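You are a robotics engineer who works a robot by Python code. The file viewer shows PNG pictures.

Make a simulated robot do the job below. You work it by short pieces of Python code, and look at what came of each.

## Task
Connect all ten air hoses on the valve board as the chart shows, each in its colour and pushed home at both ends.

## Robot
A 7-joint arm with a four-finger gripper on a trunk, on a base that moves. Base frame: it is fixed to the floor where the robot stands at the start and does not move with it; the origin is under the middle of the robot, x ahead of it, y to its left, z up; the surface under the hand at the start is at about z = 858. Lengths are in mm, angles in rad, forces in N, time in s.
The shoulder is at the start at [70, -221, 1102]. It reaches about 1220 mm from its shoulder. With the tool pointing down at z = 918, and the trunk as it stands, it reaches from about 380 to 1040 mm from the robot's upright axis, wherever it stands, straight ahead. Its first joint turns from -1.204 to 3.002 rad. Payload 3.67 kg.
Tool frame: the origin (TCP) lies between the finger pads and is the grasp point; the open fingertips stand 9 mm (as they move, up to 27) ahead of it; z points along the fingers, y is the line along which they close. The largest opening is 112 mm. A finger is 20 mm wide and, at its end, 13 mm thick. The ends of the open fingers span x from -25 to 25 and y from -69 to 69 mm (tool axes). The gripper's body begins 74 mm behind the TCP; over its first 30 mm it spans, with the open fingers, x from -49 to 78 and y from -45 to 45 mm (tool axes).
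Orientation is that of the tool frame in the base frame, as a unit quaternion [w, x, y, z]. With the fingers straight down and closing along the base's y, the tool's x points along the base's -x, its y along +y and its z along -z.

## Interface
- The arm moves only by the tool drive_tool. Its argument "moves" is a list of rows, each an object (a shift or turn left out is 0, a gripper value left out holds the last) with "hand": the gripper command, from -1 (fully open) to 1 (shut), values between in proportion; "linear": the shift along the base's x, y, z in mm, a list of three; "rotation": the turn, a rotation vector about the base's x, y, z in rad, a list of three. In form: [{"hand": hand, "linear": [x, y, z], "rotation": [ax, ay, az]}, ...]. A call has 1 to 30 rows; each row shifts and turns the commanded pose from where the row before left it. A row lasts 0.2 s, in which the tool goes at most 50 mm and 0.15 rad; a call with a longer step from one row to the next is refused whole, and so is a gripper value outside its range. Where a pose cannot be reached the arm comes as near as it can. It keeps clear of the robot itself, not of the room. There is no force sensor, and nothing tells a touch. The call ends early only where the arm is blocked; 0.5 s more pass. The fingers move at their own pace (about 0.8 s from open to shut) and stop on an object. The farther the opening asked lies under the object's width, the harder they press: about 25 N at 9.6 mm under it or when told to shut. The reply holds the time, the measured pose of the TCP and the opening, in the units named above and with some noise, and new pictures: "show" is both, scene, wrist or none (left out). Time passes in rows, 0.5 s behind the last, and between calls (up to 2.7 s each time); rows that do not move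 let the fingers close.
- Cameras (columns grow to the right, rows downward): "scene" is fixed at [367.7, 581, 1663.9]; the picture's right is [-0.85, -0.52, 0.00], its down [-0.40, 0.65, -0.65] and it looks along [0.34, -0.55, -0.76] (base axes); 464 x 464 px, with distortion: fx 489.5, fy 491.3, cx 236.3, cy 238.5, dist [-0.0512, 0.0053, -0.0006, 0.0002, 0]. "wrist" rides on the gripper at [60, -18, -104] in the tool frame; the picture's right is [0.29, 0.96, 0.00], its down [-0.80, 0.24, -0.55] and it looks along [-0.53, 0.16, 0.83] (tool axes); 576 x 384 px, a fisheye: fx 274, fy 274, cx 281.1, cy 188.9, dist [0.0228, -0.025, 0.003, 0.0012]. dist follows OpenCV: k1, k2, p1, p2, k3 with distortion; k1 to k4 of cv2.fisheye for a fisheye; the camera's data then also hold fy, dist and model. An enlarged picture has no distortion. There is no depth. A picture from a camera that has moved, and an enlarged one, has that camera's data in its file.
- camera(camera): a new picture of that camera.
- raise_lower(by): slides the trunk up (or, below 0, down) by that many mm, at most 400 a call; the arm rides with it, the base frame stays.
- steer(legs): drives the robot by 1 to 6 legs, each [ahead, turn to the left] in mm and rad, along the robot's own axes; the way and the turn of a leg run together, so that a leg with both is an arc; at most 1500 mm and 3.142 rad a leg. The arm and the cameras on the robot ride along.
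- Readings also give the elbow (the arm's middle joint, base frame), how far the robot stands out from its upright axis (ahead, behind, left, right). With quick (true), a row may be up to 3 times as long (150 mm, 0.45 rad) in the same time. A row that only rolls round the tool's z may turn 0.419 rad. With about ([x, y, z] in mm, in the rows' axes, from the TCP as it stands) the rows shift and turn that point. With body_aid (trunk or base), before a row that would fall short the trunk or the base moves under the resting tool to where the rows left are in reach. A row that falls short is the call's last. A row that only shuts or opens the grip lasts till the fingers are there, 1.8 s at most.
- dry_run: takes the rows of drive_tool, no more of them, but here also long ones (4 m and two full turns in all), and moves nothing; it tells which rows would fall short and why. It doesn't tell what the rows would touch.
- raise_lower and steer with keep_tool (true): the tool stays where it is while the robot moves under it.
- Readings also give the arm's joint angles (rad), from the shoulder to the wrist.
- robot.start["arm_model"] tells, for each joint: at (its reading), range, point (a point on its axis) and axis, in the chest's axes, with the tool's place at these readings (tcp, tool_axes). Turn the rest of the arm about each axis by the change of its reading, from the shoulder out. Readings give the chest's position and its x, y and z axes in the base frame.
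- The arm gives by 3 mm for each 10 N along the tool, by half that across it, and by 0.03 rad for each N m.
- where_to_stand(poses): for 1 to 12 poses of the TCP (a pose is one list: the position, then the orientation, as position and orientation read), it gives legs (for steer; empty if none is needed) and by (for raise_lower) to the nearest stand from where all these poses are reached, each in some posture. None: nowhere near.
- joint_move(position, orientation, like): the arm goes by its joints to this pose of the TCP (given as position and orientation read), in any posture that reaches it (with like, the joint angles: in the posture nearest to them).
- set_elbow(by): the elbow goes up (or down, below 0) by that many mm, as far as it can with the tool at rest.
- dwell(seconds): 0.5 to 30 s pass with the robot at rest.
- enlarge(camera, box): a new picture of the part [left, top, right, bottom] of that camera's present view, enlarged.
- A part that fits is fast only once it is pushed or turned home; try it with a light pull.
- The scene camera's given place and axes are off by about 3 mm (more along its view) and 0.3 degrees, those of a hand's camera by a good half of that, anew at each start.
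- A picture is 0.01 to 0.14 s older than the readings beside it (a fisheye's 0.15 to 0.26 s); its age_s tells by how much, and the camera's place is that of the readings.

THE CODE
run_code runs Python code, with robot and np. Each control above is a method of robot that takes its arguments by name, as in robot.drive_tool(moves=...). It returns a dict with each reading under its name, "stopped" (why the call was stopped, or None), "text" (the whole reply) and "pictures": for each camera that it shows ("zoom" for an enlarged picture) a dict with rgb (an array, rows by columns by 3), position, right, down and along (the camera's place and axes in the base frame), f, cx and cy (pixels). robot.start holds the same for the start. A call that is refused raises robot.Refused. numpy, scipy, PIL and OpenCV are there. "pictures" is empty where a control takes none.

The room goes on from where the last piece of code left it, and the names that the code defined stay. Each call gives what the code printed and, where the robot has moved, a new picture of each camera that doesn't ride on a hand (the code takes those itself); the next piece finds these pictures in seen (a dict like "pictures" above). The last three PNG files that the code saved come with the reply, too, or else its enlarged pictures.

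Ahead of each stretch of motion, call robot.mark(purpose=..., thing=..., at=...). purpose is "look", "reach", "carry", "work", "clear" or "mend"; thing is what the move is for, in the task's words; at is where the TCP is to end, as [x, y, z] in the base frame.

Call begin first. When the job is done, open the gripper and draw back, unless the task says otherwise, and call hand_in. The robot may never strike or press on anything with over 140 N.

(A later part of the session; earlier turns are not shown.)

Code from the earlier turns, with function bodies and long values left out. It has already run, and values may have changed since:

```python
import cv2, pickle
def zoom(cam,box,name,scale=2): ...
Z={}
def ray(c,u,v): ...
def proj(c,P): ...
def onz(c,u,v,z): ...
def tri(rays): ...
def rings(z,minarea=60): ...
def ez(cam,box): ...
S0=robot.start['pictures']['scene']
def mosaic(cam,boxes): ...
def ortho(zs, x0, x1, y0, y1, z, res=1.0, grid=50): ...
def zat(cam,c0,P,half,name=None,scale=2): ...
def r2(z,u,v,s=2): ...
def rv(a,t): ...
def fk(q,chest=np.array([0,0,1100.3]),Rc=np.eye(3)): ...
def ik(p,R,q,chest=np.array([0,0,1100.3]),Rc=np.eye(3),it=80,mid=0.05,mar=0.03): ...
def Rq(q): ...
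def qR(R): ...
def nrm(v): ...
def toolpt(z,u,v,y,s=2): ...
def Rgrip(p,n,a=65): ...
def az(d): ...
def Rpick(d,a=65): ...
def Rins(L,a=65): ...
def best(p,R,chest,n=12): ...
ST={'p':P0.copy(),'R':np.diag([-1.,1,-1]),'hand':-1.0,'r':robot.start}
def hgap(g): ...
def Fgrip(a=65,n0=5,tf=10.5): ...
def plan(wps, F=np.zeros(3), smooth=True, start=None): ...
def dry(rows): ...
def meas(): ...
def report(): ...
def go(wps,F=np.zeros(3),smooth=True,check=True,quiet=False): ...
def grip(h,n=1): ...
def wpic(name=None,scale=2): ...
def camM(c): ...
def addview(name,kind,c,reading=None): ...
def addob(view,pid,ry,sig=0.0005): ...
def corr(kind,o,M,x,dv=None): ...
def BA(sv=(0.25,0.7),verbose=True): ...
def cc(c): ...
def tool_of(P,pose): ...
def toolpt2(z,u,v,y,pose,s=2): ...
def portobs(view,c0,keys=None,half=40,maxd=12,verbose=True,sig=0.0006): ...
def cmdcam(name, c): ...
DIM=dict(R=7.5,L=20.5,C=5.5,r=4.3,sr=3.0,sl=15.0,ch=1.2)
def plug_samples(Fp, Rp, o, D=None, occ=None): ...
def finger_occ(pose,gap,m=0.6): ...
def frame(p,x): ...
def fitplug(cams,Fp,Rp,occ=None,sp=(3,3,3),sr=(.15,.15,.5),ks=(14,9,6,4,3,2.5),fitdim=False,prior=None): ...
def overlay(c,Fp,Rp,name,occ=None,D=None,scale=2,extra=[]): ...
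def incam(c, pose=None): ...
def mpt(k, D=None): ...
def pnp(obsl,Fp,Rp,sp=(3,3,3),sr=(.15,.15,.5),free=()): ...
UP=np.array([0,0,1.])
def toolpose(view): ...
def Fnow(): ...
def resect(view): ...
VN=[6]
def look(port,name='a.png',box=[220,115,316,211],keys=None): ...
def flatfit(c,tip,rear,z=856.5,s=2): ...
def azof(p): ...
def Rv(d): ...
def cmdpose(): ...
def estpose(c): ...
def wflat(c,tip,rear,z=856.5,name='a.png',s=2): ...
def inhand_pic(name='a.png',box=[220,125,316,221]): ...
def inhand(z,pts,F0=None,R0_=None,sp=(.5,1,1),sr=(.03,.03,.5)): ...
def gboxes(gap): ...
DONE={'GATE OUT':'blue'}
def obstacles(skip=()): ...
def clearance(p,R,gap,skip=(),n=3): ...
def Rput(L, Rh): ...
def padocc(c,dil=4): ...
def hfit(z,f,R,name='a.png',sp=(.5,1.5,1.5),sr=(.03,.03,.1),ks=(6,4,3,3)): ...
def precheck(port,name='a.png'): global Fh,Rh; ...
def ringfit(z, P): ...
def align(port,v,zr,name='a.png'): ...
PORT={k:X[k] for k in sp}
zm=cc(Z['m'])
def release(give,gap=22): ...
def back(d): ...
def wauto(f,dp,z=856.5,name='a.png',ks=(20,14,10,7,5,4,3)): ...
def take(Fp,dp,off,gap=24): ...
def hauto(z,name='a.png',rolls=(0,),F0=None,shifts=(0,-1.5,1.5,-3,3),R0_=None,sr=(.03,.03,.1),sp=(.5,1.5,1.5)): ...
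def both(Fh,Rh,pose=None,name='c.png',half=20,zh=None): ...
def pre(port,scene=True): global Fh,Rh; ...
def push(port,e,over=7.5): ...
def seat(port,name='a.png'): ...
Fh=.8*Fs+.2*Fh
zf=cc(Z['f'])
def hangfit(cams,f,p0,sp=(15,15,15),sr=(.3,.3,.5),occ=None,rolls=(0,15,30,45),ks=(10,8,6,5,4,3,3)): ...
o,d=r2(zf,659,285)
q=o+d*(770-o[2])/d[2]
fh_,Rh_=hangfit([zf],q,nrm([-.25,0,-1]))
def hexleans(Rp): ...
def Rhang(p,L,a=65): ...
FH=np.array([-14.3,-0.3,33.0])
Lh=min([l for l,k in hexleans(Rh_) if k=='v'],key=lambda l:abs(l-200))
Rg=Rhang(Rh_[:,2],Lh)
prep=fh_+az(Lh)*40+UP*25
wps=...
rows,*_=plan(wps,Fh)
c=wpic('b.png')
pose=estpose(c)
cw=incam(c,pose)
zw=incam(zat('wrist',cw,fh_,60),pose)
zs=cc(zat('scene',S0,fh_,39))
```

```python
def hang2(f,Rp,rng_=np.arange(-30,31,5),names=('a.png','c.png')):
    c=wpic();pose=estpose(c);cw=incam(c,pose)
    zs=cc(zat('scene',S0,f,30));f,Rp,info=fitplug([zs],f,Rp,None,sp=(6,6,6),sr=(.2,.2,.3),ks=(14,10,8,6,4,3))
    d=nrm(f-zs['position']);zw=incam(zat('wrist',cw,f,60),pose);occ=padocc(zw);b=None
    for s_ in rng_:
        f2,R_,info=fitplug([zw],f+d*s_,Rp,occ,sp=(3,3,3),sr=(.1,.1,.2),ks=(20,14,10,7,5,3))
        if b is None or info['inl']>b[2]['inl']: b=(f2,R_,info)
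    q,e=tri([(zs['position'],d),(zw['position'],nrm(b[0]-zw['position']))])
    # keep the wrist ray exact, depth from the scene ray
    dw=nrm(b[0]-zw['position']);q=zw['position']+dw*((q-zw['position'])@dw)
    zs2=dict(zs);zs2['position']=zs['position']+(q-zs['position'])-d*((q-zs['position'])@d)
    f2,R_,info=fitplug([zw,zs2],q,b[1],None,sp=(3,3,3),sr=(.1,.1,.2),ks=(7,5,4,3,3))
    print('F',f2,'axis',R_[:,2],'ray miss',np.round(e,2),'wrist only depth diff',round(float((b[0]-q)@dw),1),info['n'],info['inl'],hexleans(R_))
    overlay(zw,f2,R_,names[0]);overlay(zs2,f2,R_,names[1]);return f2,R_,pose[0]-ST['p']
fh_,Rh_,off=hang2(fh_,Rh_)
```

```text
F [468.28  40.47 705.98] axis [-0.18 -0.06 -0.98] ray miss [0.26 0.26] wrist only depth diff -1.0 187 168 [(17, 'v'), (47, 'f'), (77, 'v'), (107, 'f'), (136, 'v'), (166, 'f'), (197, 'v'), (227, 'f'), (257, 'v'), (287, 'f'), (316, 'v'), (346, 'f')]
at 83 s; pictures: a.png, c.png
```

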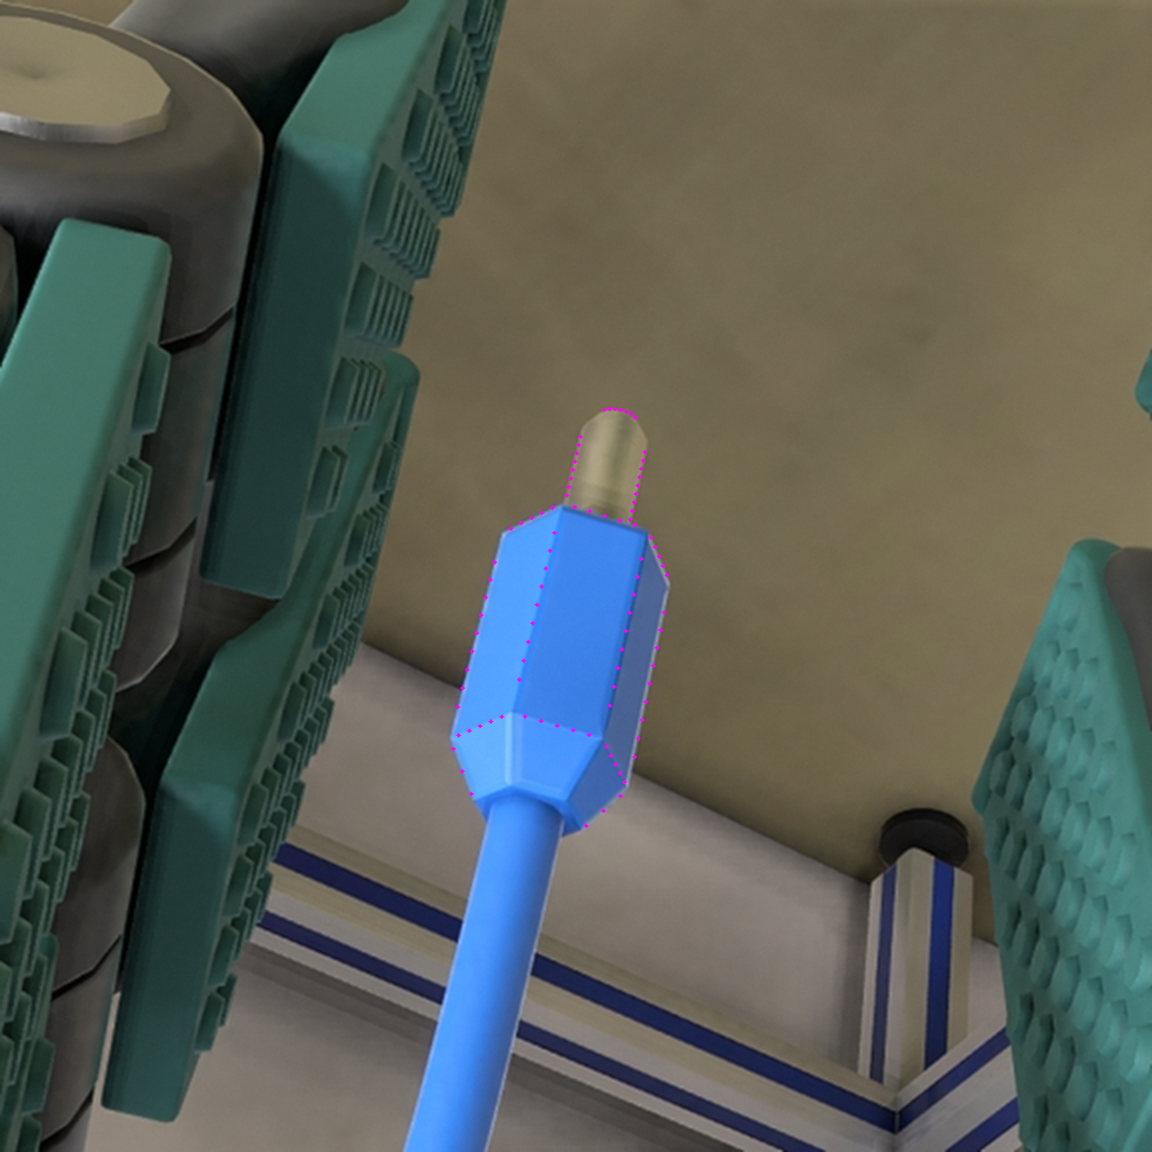

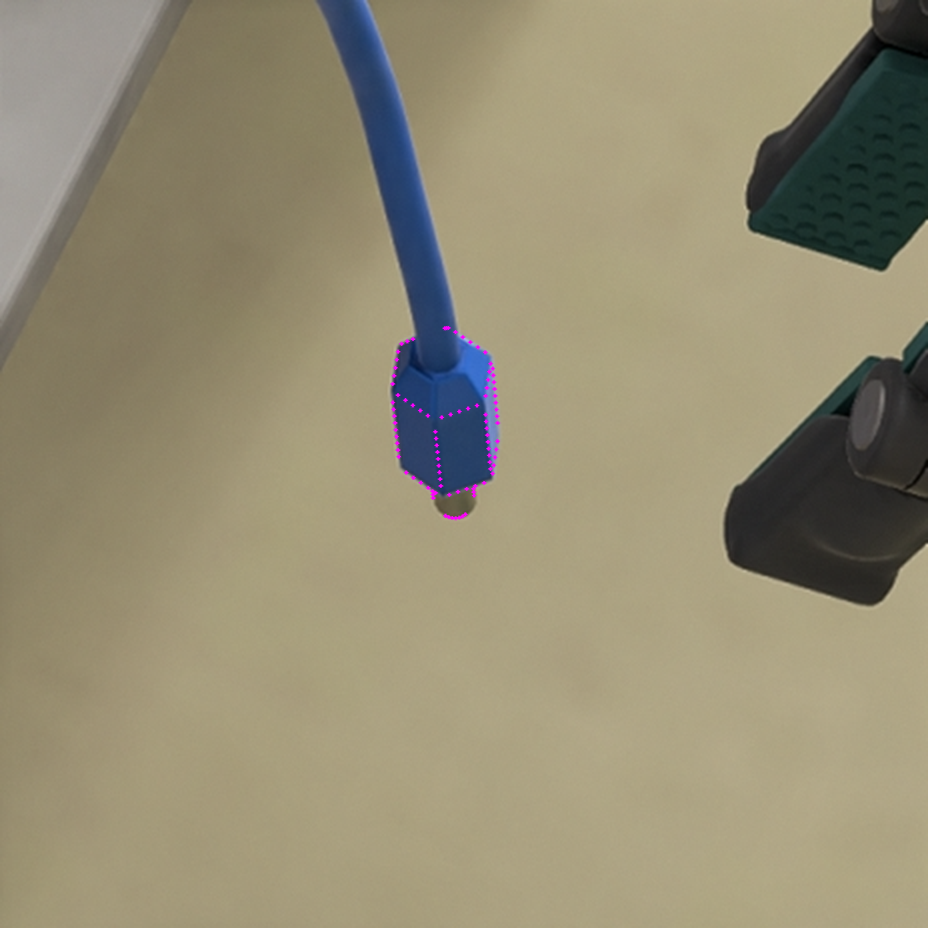

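```python
def takeh(f,Rp,L,off,a=65):
    Rg=Rhang(Rp[:,2],L,a)
    go([(f-off+az(L)*12+UP*4,Rg,hgap(30),22),(f-off,None,hgap(26),8)],FH);grip(1)
    z=incam(ez('wrist',[220,120,316,216]));return hauto(z,F0=FH,R0_=Rg.T@Rp,shifts=(0,-2,2),sr=(.06,.06,.3))
Fh,Rh=takeh(fh_,Rh_,197,off)
Fb=both(Fh,Rh);print(Fb)
```

```text
7 rows
t 85.1 pos [448.7  35.  734.1] err [ 1.5   0.7  -0.07] rot err mrad [-4.36  1.   -2.  ] gap 26.0 q [ 2.07  0.08  0.72  2.39 -2.12 -0.79  2.15] chest [0.0, 0.5, 1105.7] stop None
t 85.7 pos [450.6  35.6 736. ] err [3.4  1.3  1.83] rot err mrad [-4.36  1.   -2.  ] gap 15.3 q [ 2.07  0.08  0.72  2.39 -2.12 -0.79  2.15] chest [0.0, 0.4, 1105.7] stop None
edge Fh [-14.24  -0.28  31.79] a 64.6 side -0.8 75 67 [0.25 0.1  0.21]
depth shift -1.4 score [ 4.  5.  6.  7.  8.  6.  7. 17. 16.  6.  5.  4.  5.  3.  2.  3.  1.  2.  3.  2.  2.] n 30
[-13.58  -0.41  30.56]
at 86 s; pictures: scene, a.png, c.png
```

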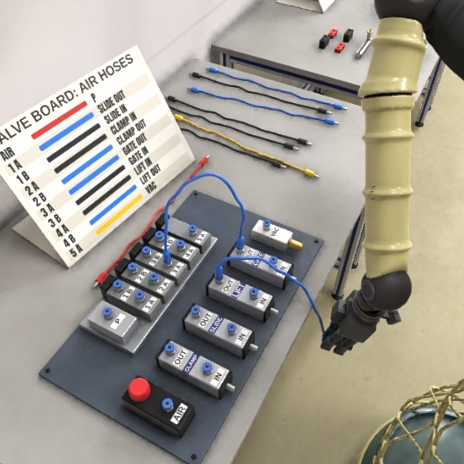

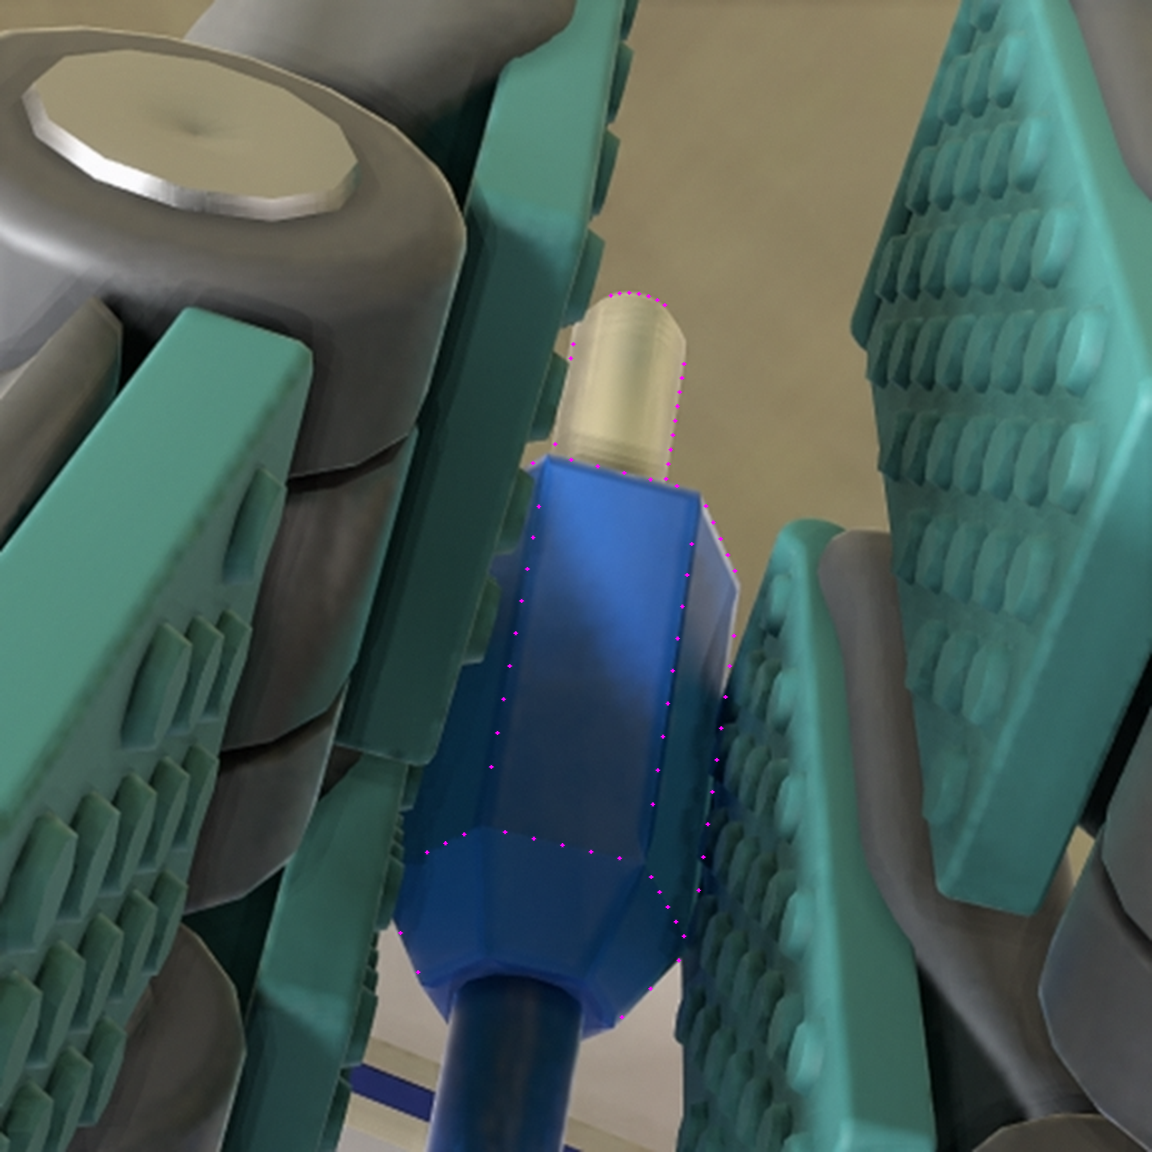

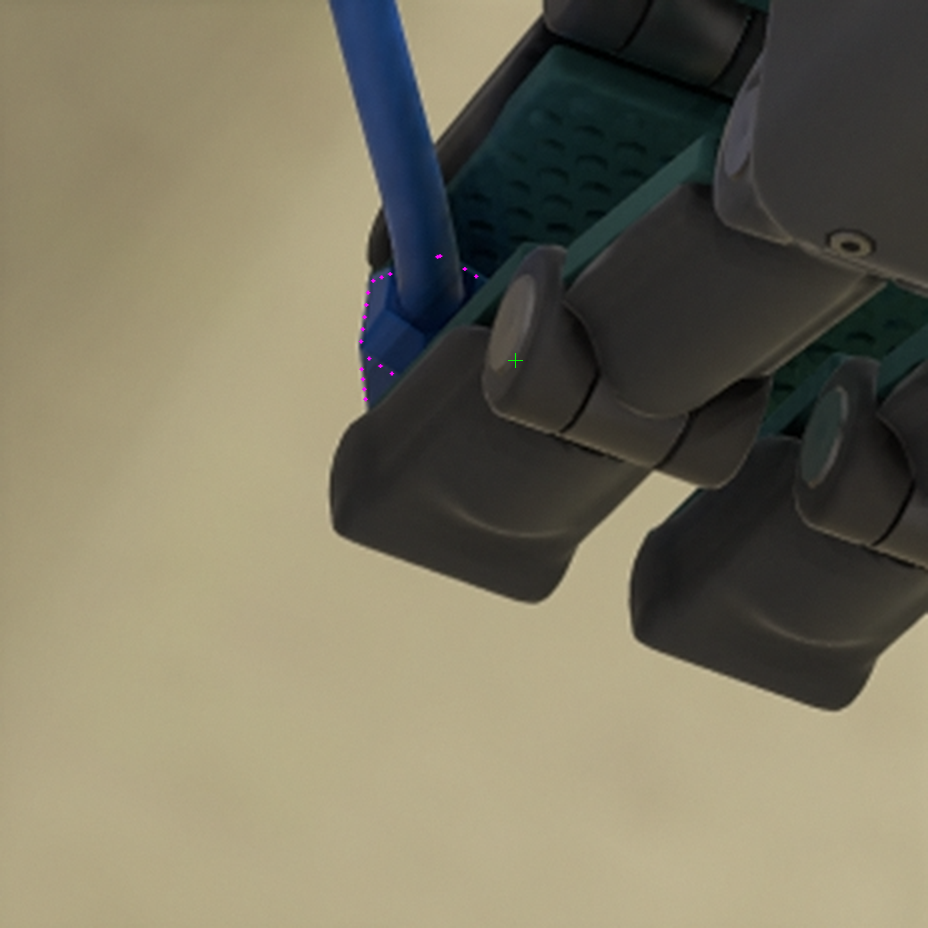

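```python
zwm=cc(Z['wm'])
for a,b in[((103,503),(815,873)),((146,528),(830,836)),((224,442),(712,813)),((182,420),(697,853))]: print(tri([r2(zm,*a),r2(zwm,*b)]))
print(PORT['1B'])
Fh=(Fh+Fb)/2;Rh=frame([Rh[0,2],0,Rh[2,2]],Rh[:,0])
P=PORT['4B'];R=Rput(-10,Rh);f=Fnow()
wps=[(f+[-12,0,70],None),([490,40,960],Rput(-135,Rh)),([610,50,1110],Rput(-85,Rh)),([760,70,1120],Rput(-35,Rh)),(P+[5,-5,90],R),(P+UP*23,None,None,28)]
rows,*_=plan(wps+[(P-UP*8,None)],Fh);print(len(rows),dry(rows),clearance(P-R@Fh,R,22,['4B']))
```

```text
(array([857.69, 266.38, 910.59]), [0.6788100478736255, 0.6788100478738786])
(array([844.72, 265.55, 908.85]), [0.08663068888889587, 0.08663068888869264])
(array([847.36, 232.45, 906.9 ]), [0.5324734813235377, 0.5324734813233413])
(array([860.82, 233.4 , 908.2 ]), [0.39822564711530484, 0.39822564711534153])
[826.47 248.46 920.17]
31 every row is in reach [(('tip', '3B'), 15.4), (('tip', '4A'), 33.4), (('knuckle', '3B'), 45.3)]
at 86 s; pictures: scene
```

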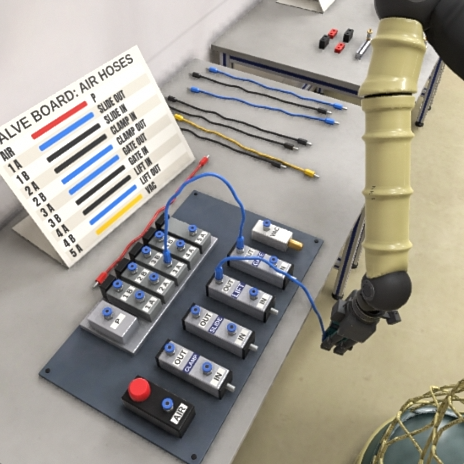

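```python
_obst=obstacles
def obstacles(skip=()):
    nm,O=_obst(skip);ex=[];u=nrm(PORT['4B']-PORT['4A']);u[2]=0;v=np.cross(UP,u)
    for k in('1A','2A','3A','4A','5A'):
        for a in np.arange(68.5,84,3):
            for b in np.arange(-17,17.1,2): ex.append(np.r_[(PORT[k]+u*a+v*b)[:2],909])
    return nm+['solenoid']*len(ex),np.vstack([O,ex])
R=Rput(-98,Rh)
for L in(-10,-85,-98):print(L,clearance(P-Rput(L,Rh)@Fh,Rput(L,Rh),22,['4B']))
robot.mark(purpose='carry',thing='blue hose to 4B',at=(P-R@Fh).tolist())
wps=[(f+[-12,0,70],None),([490,40,960],Rput(-145,Rh)),([610,55,1115],Rput(-125,Rh)),([765,80,1125],Rput(-105,Rh)),(P+[5,-5,90],R),(P+UP*23,None,None,28)]
go(wps,Fh)
e,e2,Fs=pre('4B')
Z['c']=zoom('scene',[100,130,300,330],'b.png')
```

```text
-10 [(('tip', 'solenoid'), 0.0), (('knuckle', 'solenoid'), 35.1), (('knuckle', '3B'), 45.3)]
-85 [(('tip', 'solenoid'), 0.0), (('tip', '4A'), 17.9), (('tip', '5A'), 18.8)]
-98 [(('tip', 'solenoid'), 1.9), (('tip', '5A'), 10.9), (('tip', '4A'), 16.4)]
25 rows
t 91.2 pos [831.   85.4 966.6] err [0.88 0.07 1.26] rot err mrad [0.56 4.63 2.91] gap 15.3 q [ 1.94  0.38  1.14  1.5  -0.97 -0.93 -0.53] chest [0.0, 0.3, 1106.5] stop None
V17 ['4A', '5A', 'LIFT IN', 'SLIDE OUT', 'CLAMP IN']
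edge Fh [-13.81  -0.33  30.88] a 65.2 side -0.7 72 63 [0.24 0.1  0.2 ]
wrist depth vs prior -0.3
ring [0.12 0.95] 33 [0.17 0.06]
tip-port [ 0.76 -1.4   7.99]
off cmd [ 1.08 -1.47 -0.34]
depth shift -0.4 score [ 7.  6.  6.  6.  5.  5.  5.  7.  9. 11.  9.  8.  7.  8.  8.  7.  8.  6.  6.  6.  6.] n 71
tip-port by scene [ 0.75 -1.72  8.23]
at 91 s; pictures: scene, a.png, c.png, b.png
```

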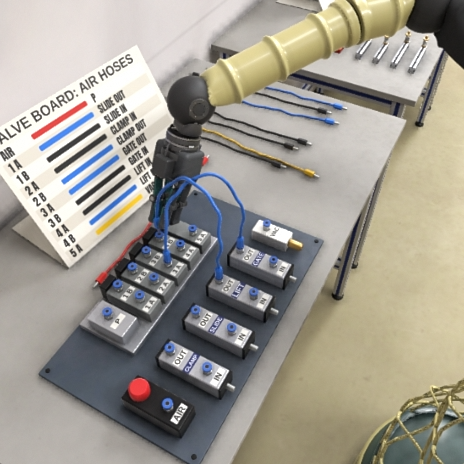

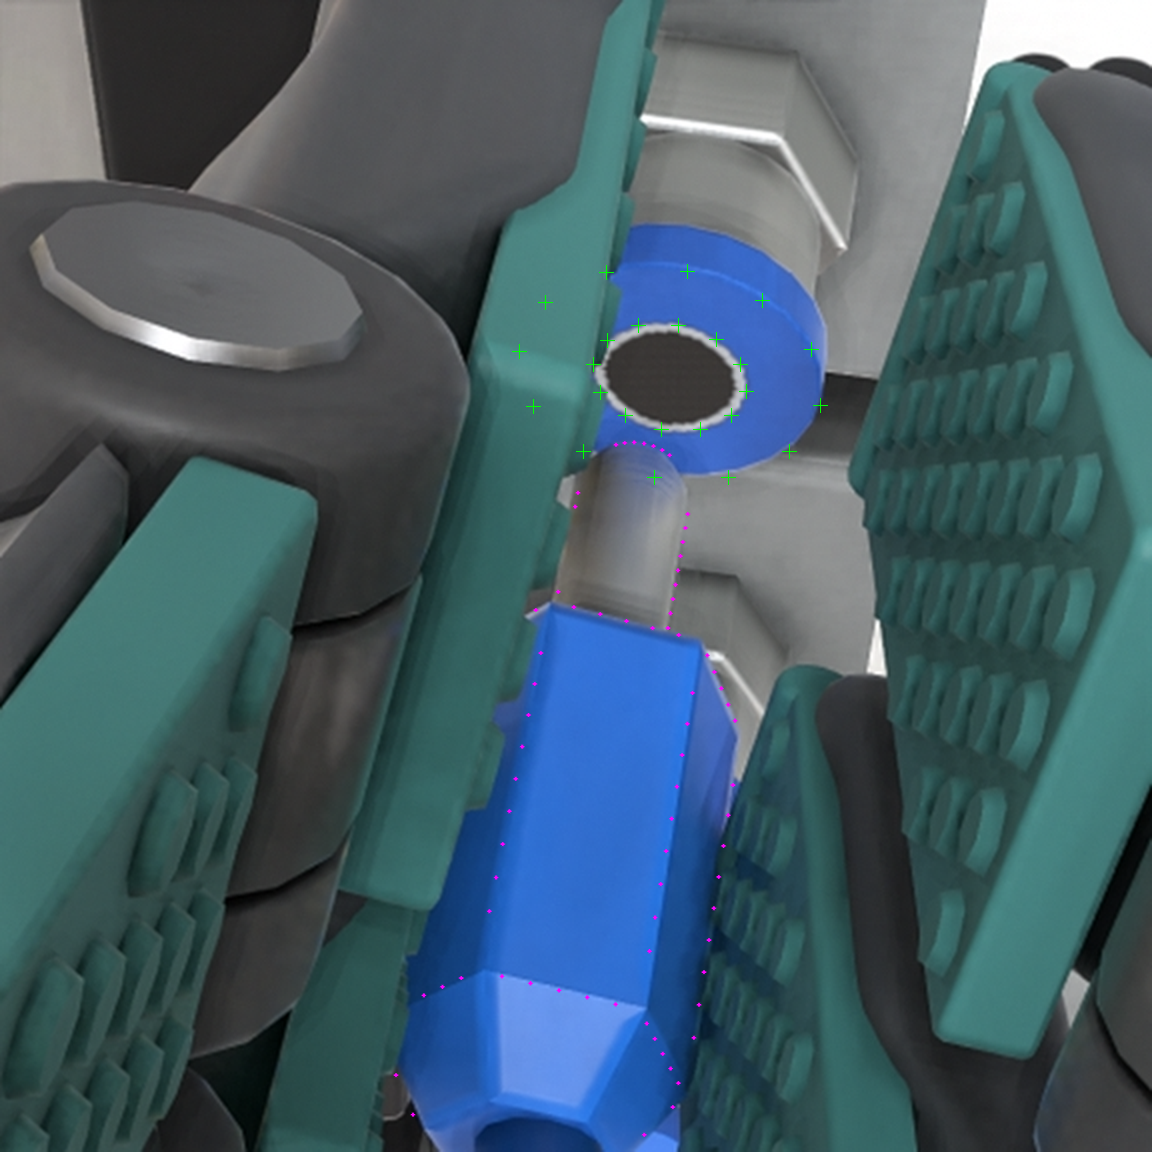

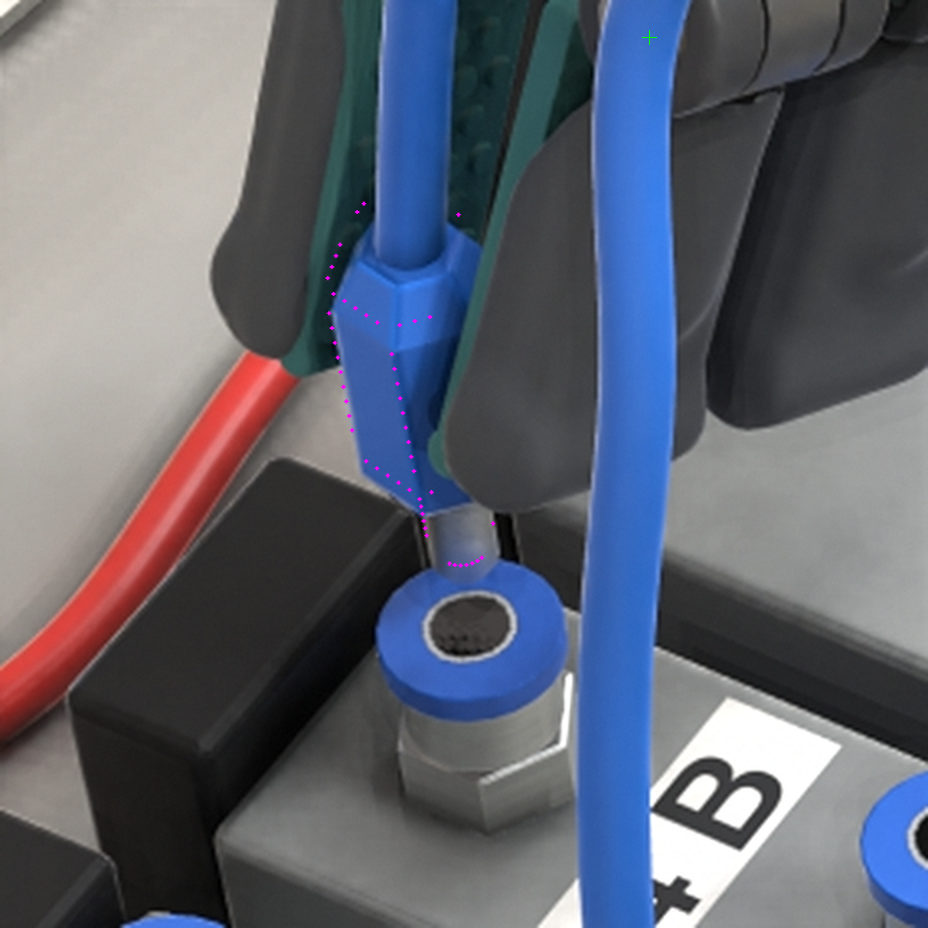

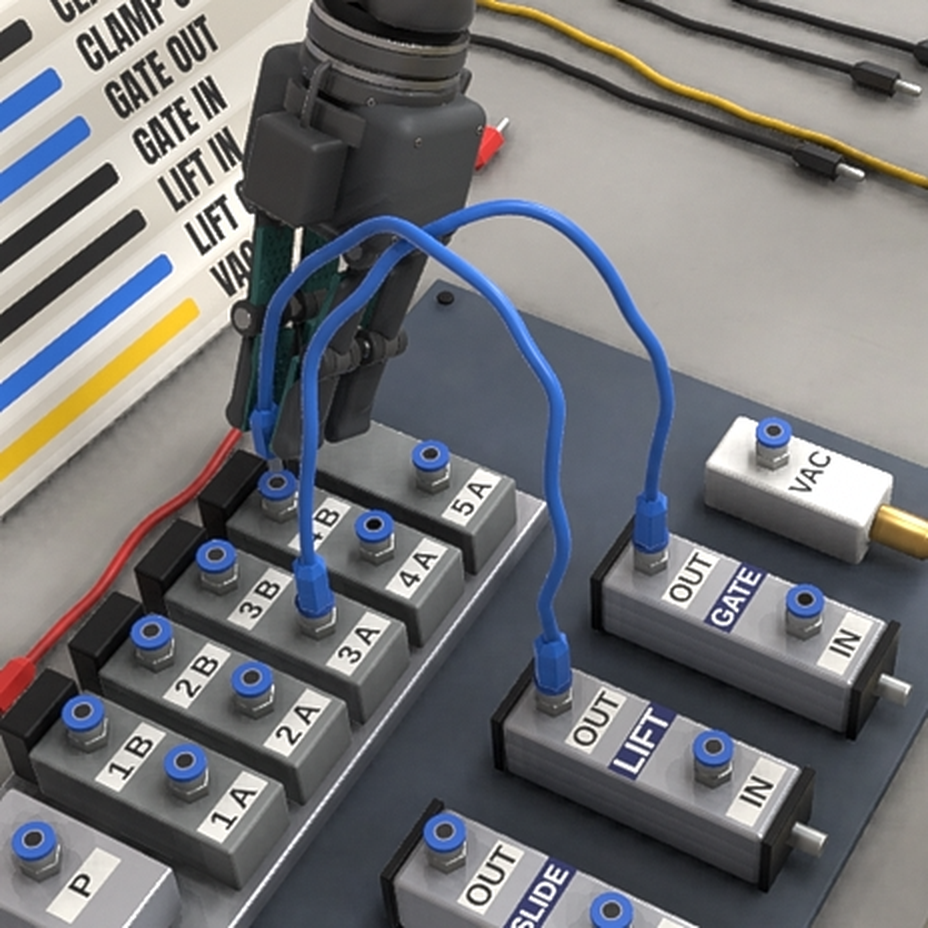

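```python
def scene_off(port,pose,e,name='c.png',half=20,man=None):
    Fw=pose[0]+pose[1]@Fh;Rw=pose[1]@Rh
    zs=cc(zat('scene',S0,PORT[port]+UP*18,half));o2=finger_occ(pose,ST['r']['finger_gap'],0.3)
    im=cv2.GaussianBlur(np.sqrt(zs['rgb'].astype(np.float32)+4)*16,(0,0),0.9)
    P,T,K,keep=plug_samples(Fw,Rw,zs['position'],None,o2);P,T,K=P[keep],T[keep],K[keep]
    uv=proj(zs,P);t=proj(zs,P+T*.1)-uv;t/=np.linalg.norm(t,axis=1)[:,None];n=np.c_[-t[:,1],t[:,0]]
    g=lambda q:cv2.remap(im,q[None,:,0].astype(np.float32),q[None,:,1].astype(np.float32),cv2.INTER_CUBIC)[0]
    ss=np.arange(-18,18.1,.5);sc=np.array([[np.minimum(np.linalg.norm(g(uv+[a,b]+n*.8)-g(uv+[a,b]-n*.8),axis=1),15).mean() for a in ss] for b in ss])
    j,i=np.unravel_index(sc.argmax(),sc.shape);sh=np.array([ss[i],ss[j]]) if man is None else np.array(man)/2
    c0=proj(zs,Fw)[0];o,d=ray(zs,*(c0+sh));Fs=o+d*((Fw-o)@d)
    uvp,nn,dr=ringfit(zs,PORT[port]);Pp=PORT[port]
    if nn>25: o,dp_=ray(zs,*uvp);Pp=o+dp_*((Pp-o)@dp_)
    es=Fs+Rw[:,2]*14.7-Pp;dw=nrm(Fw+Rw[:,2]*18-incam(zs,pose)['position'])
    Mw=(np.eye(3)-np.outer(dw,dw))*4;Ms=np.eye(3)-np.outer(d,d)
    ej=np.linalg.solve(Mw+Ms+np.eye(3)*.03,(Mw+np.eye(3)*.03)@e+Ms@es)
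    print('scene shift px',sh*2,'score %.1f vs %.1f'%(sc.max(),np.median(sc)),'n',len(P),'ring',(uvp-proj(zs,PORT[port])[0])*2,nn,'joint e',ej,'scene resid',Ms@(ej-es))
    overlay(zs,Fs,Rw,name,o2,extra=[Pp]);return ej
pose=toolpose('V17');ej=scene_off('4B',pose,e)
```

```text
scene shift px [ 8. 19.] score 13.4 vs 5.9 n 60 ring [1.13 2.74] 68 joint e [ 0.58 -0.69  7.23] scene resid [0.75 0.24 0.33]
at 91 s; pictures: c.png
```

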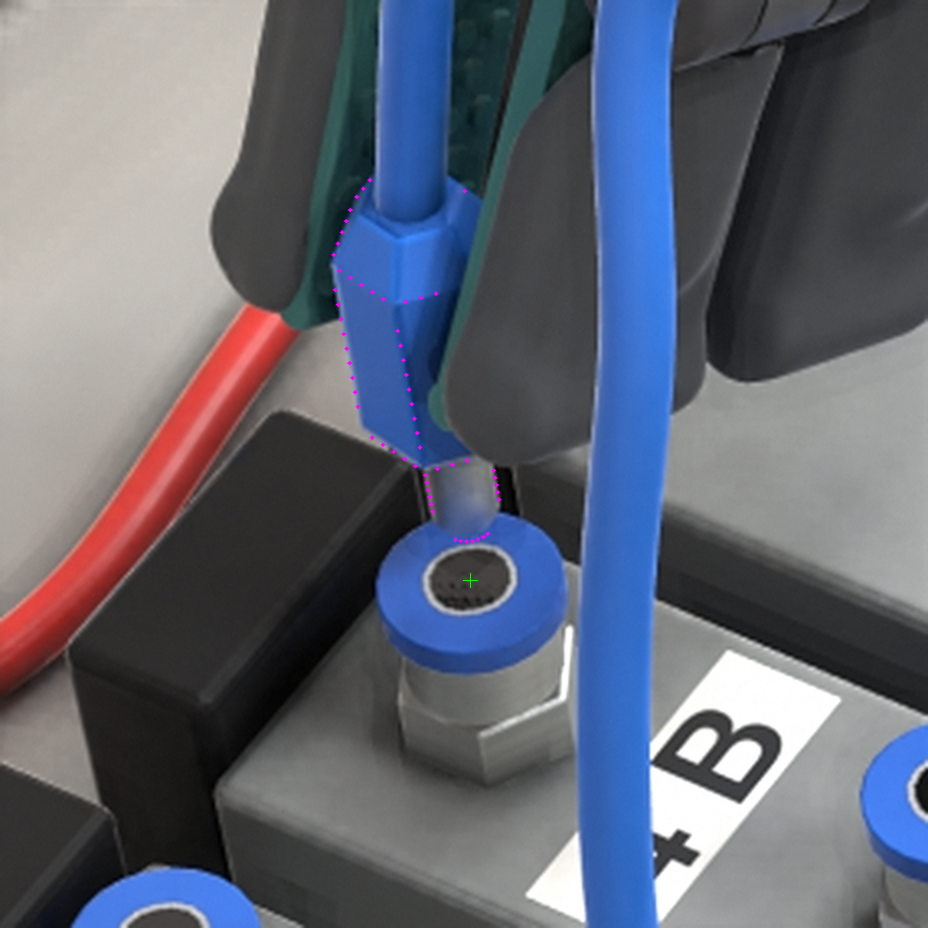

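```python
e,e2,Fs=pre('4B',scene=False);pose=toolpose('V%d'%VN[0]);ej=scene_off('4B',pose,e)
```

```text
V18 ['4A', '5A', 'LIFT IN', 'SLIDE OUT', 'CLAMP IN']
edge Fh [-13.8   -0.33  30.87] a 65.2 side -0.7 71 63 [0.24 0.1  0.2 ]
wrist depth vs prior -0.3
ring [0.18 1.  ] 36 [0.18 0.07]
tip-port [ 0.76 -1.4   7.99]
off cmd [ 1.08 -1.47 -0.34]
tip-port by scene [ 0.76 -1.4   7.99]
scene shift px [ 8. 19.] score 13.4 vs 5.9 n 60 ring [1.1  2.71] 67 joint e [ 0.59 -0.69  7.24] scene resid [0.75 0.24 0.33]
at 91 s; pictures: a.png, c.png
```

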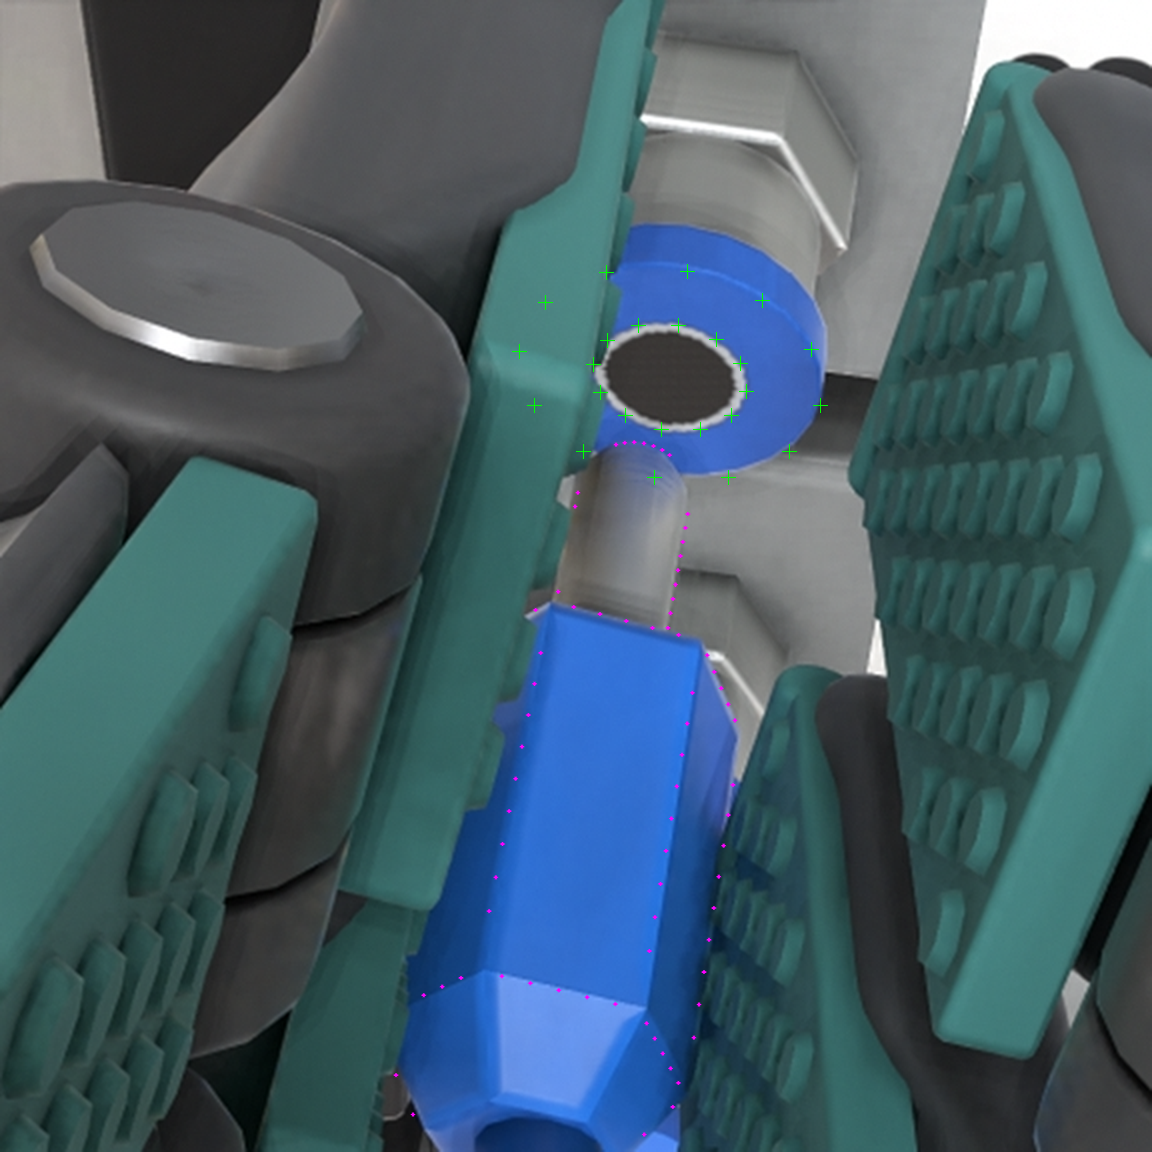

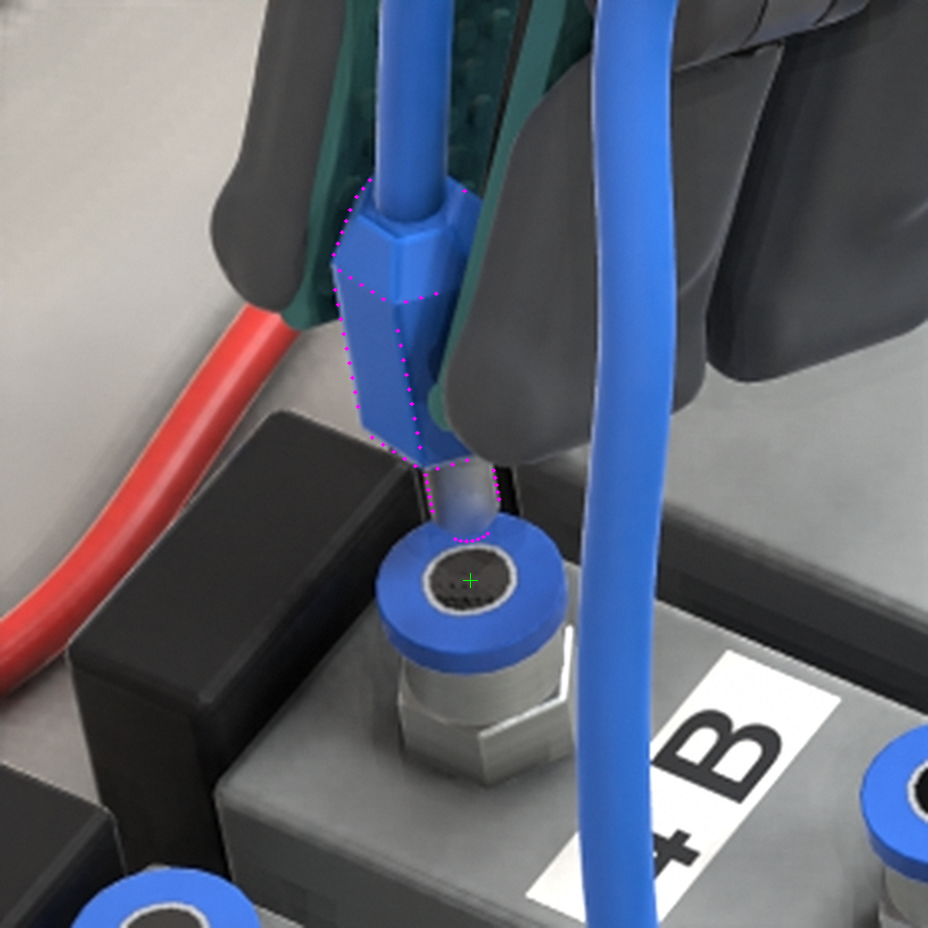

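```python
def rest(t=0.5): ST['r']=robot.dwell(seconds=t)
rest()
e,e2,Fs=pre('4B',scene=False);pose=toolpose('V%d'%VN[0]);ej=scene_off('4B',pose,e)
```

```text
V19 ['4A', '5A', 'LIFT IN', 'SLIDE OUT', 'CLAMP IN']
edge Fh [-13.91  -0.31  31.07] a 65.1 side -0.7 71 62 [0.25 0.1  0.21]
wrist depth vs prior -0.1
ring [0.3  0.62] 30 [0.2  0.01]
tip-port [-0.27 -1.52  8.01]
off cmd [ 0.05 -1.57 -0.31]
tip-port by scene [-0.27 -1.52  8.01]
scene shift px [-3. 15.] score 13.1 vs 5.9 n 60 ring [1.14 2.69] 66 joint e [-0.28 -0.71  7.29] scene resid [ 0.06 -0.01  0.04]
at 92 s; pictures: scene, a.png, c.png
```

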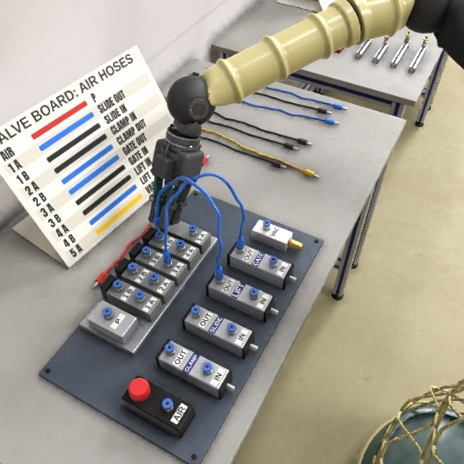

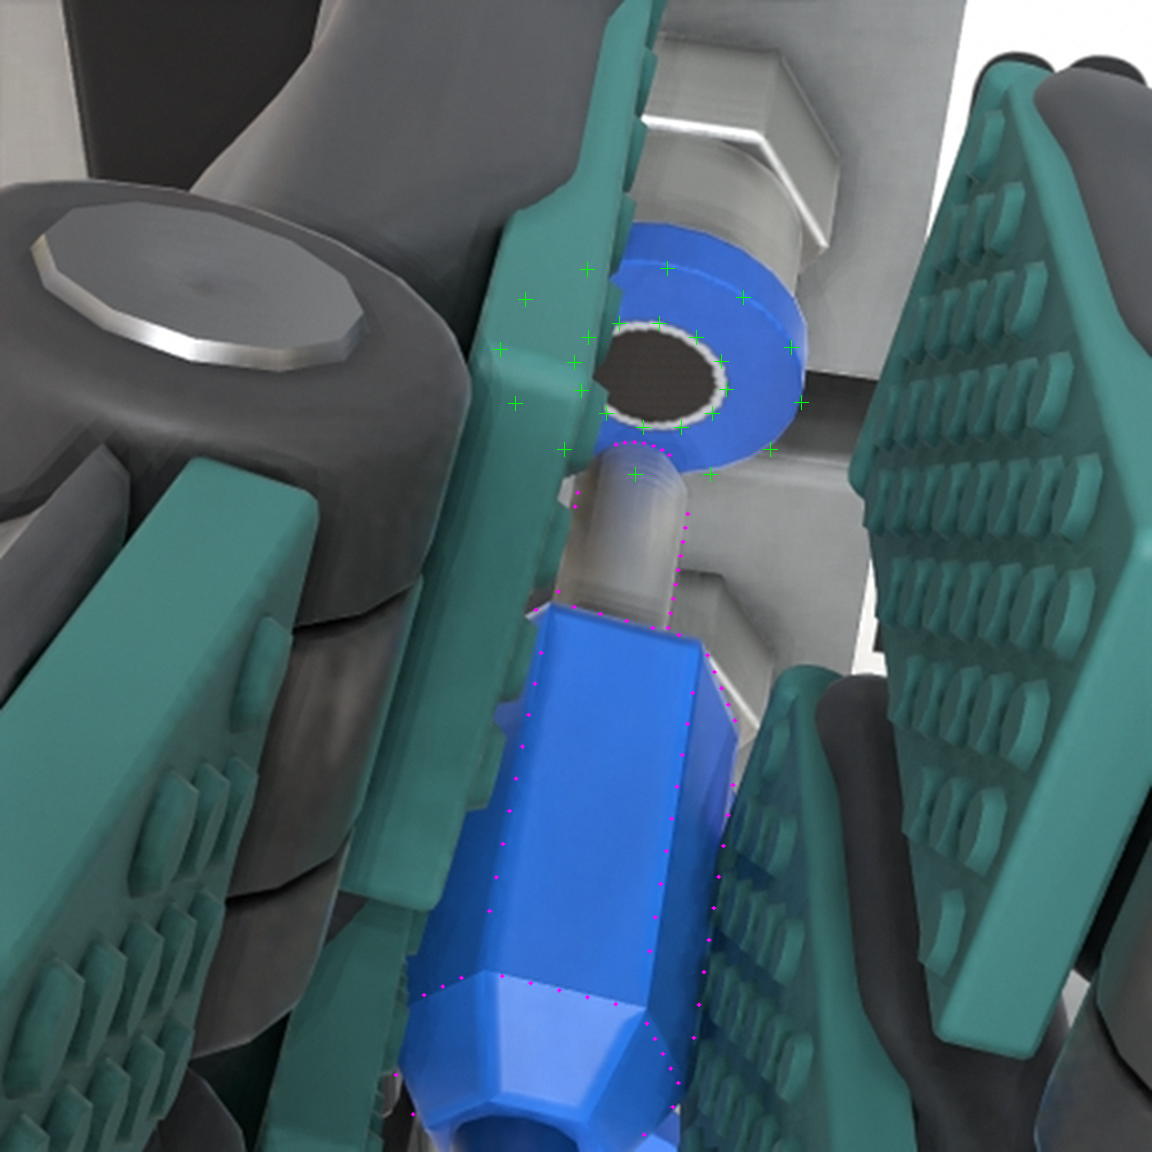

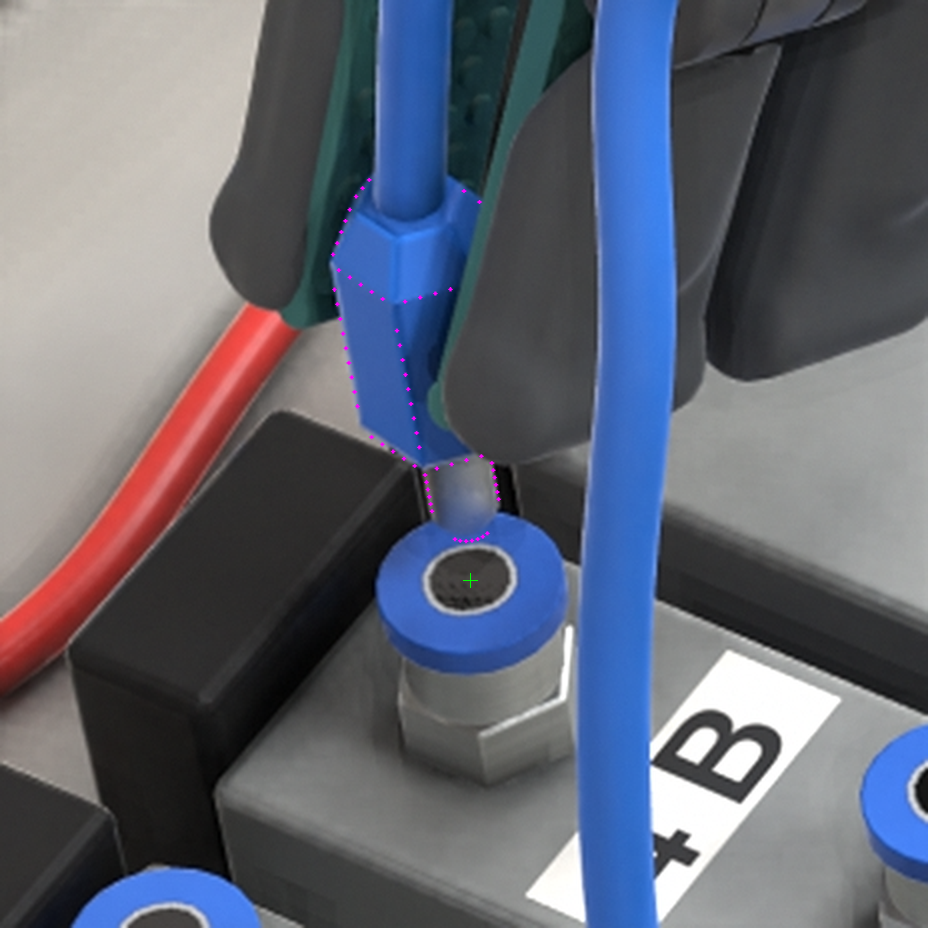

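```python
for k in DIM: DIM[k]*=1.007
Fh=Fh+pose[1].T@(ej-e)
push('4B',ej);give=seat('4B');print(DIM)
```

```text
11 rows
t 94.0 pos [831.4  86.4 943.9] err [1.01 0.36 8.06] rot err mrad [10.68  1.92  5.32] gap 15.3 q [ 1.92  0.38  1.12  1.51 -0.98 -0.9  -0.54] chest [-0.9, -0.9, 1106.2] stop None
edge Fh [-14.02  -0.37  31.8 ] a 64.1 side -0.9 64 47 [0.26 0.1  0.21]
give [-0.14 -1.57  6.58] port in tool [-14.3   -0.3   31.75] gap by ray -0.34 Fh [-14.36  -0.19  32.15] true [-14.15  -0.34  32.06]
{'R': 7.489058999999998, 'L': 21.100929749999995, 'C': 5.090536049999999, 'r': 4.28090805, 'sr': 2.90454045, 'sl': 14.876914499999996, 'ch': 1.0120349999999998}
at 94 s; pictures: scene, a.png
```

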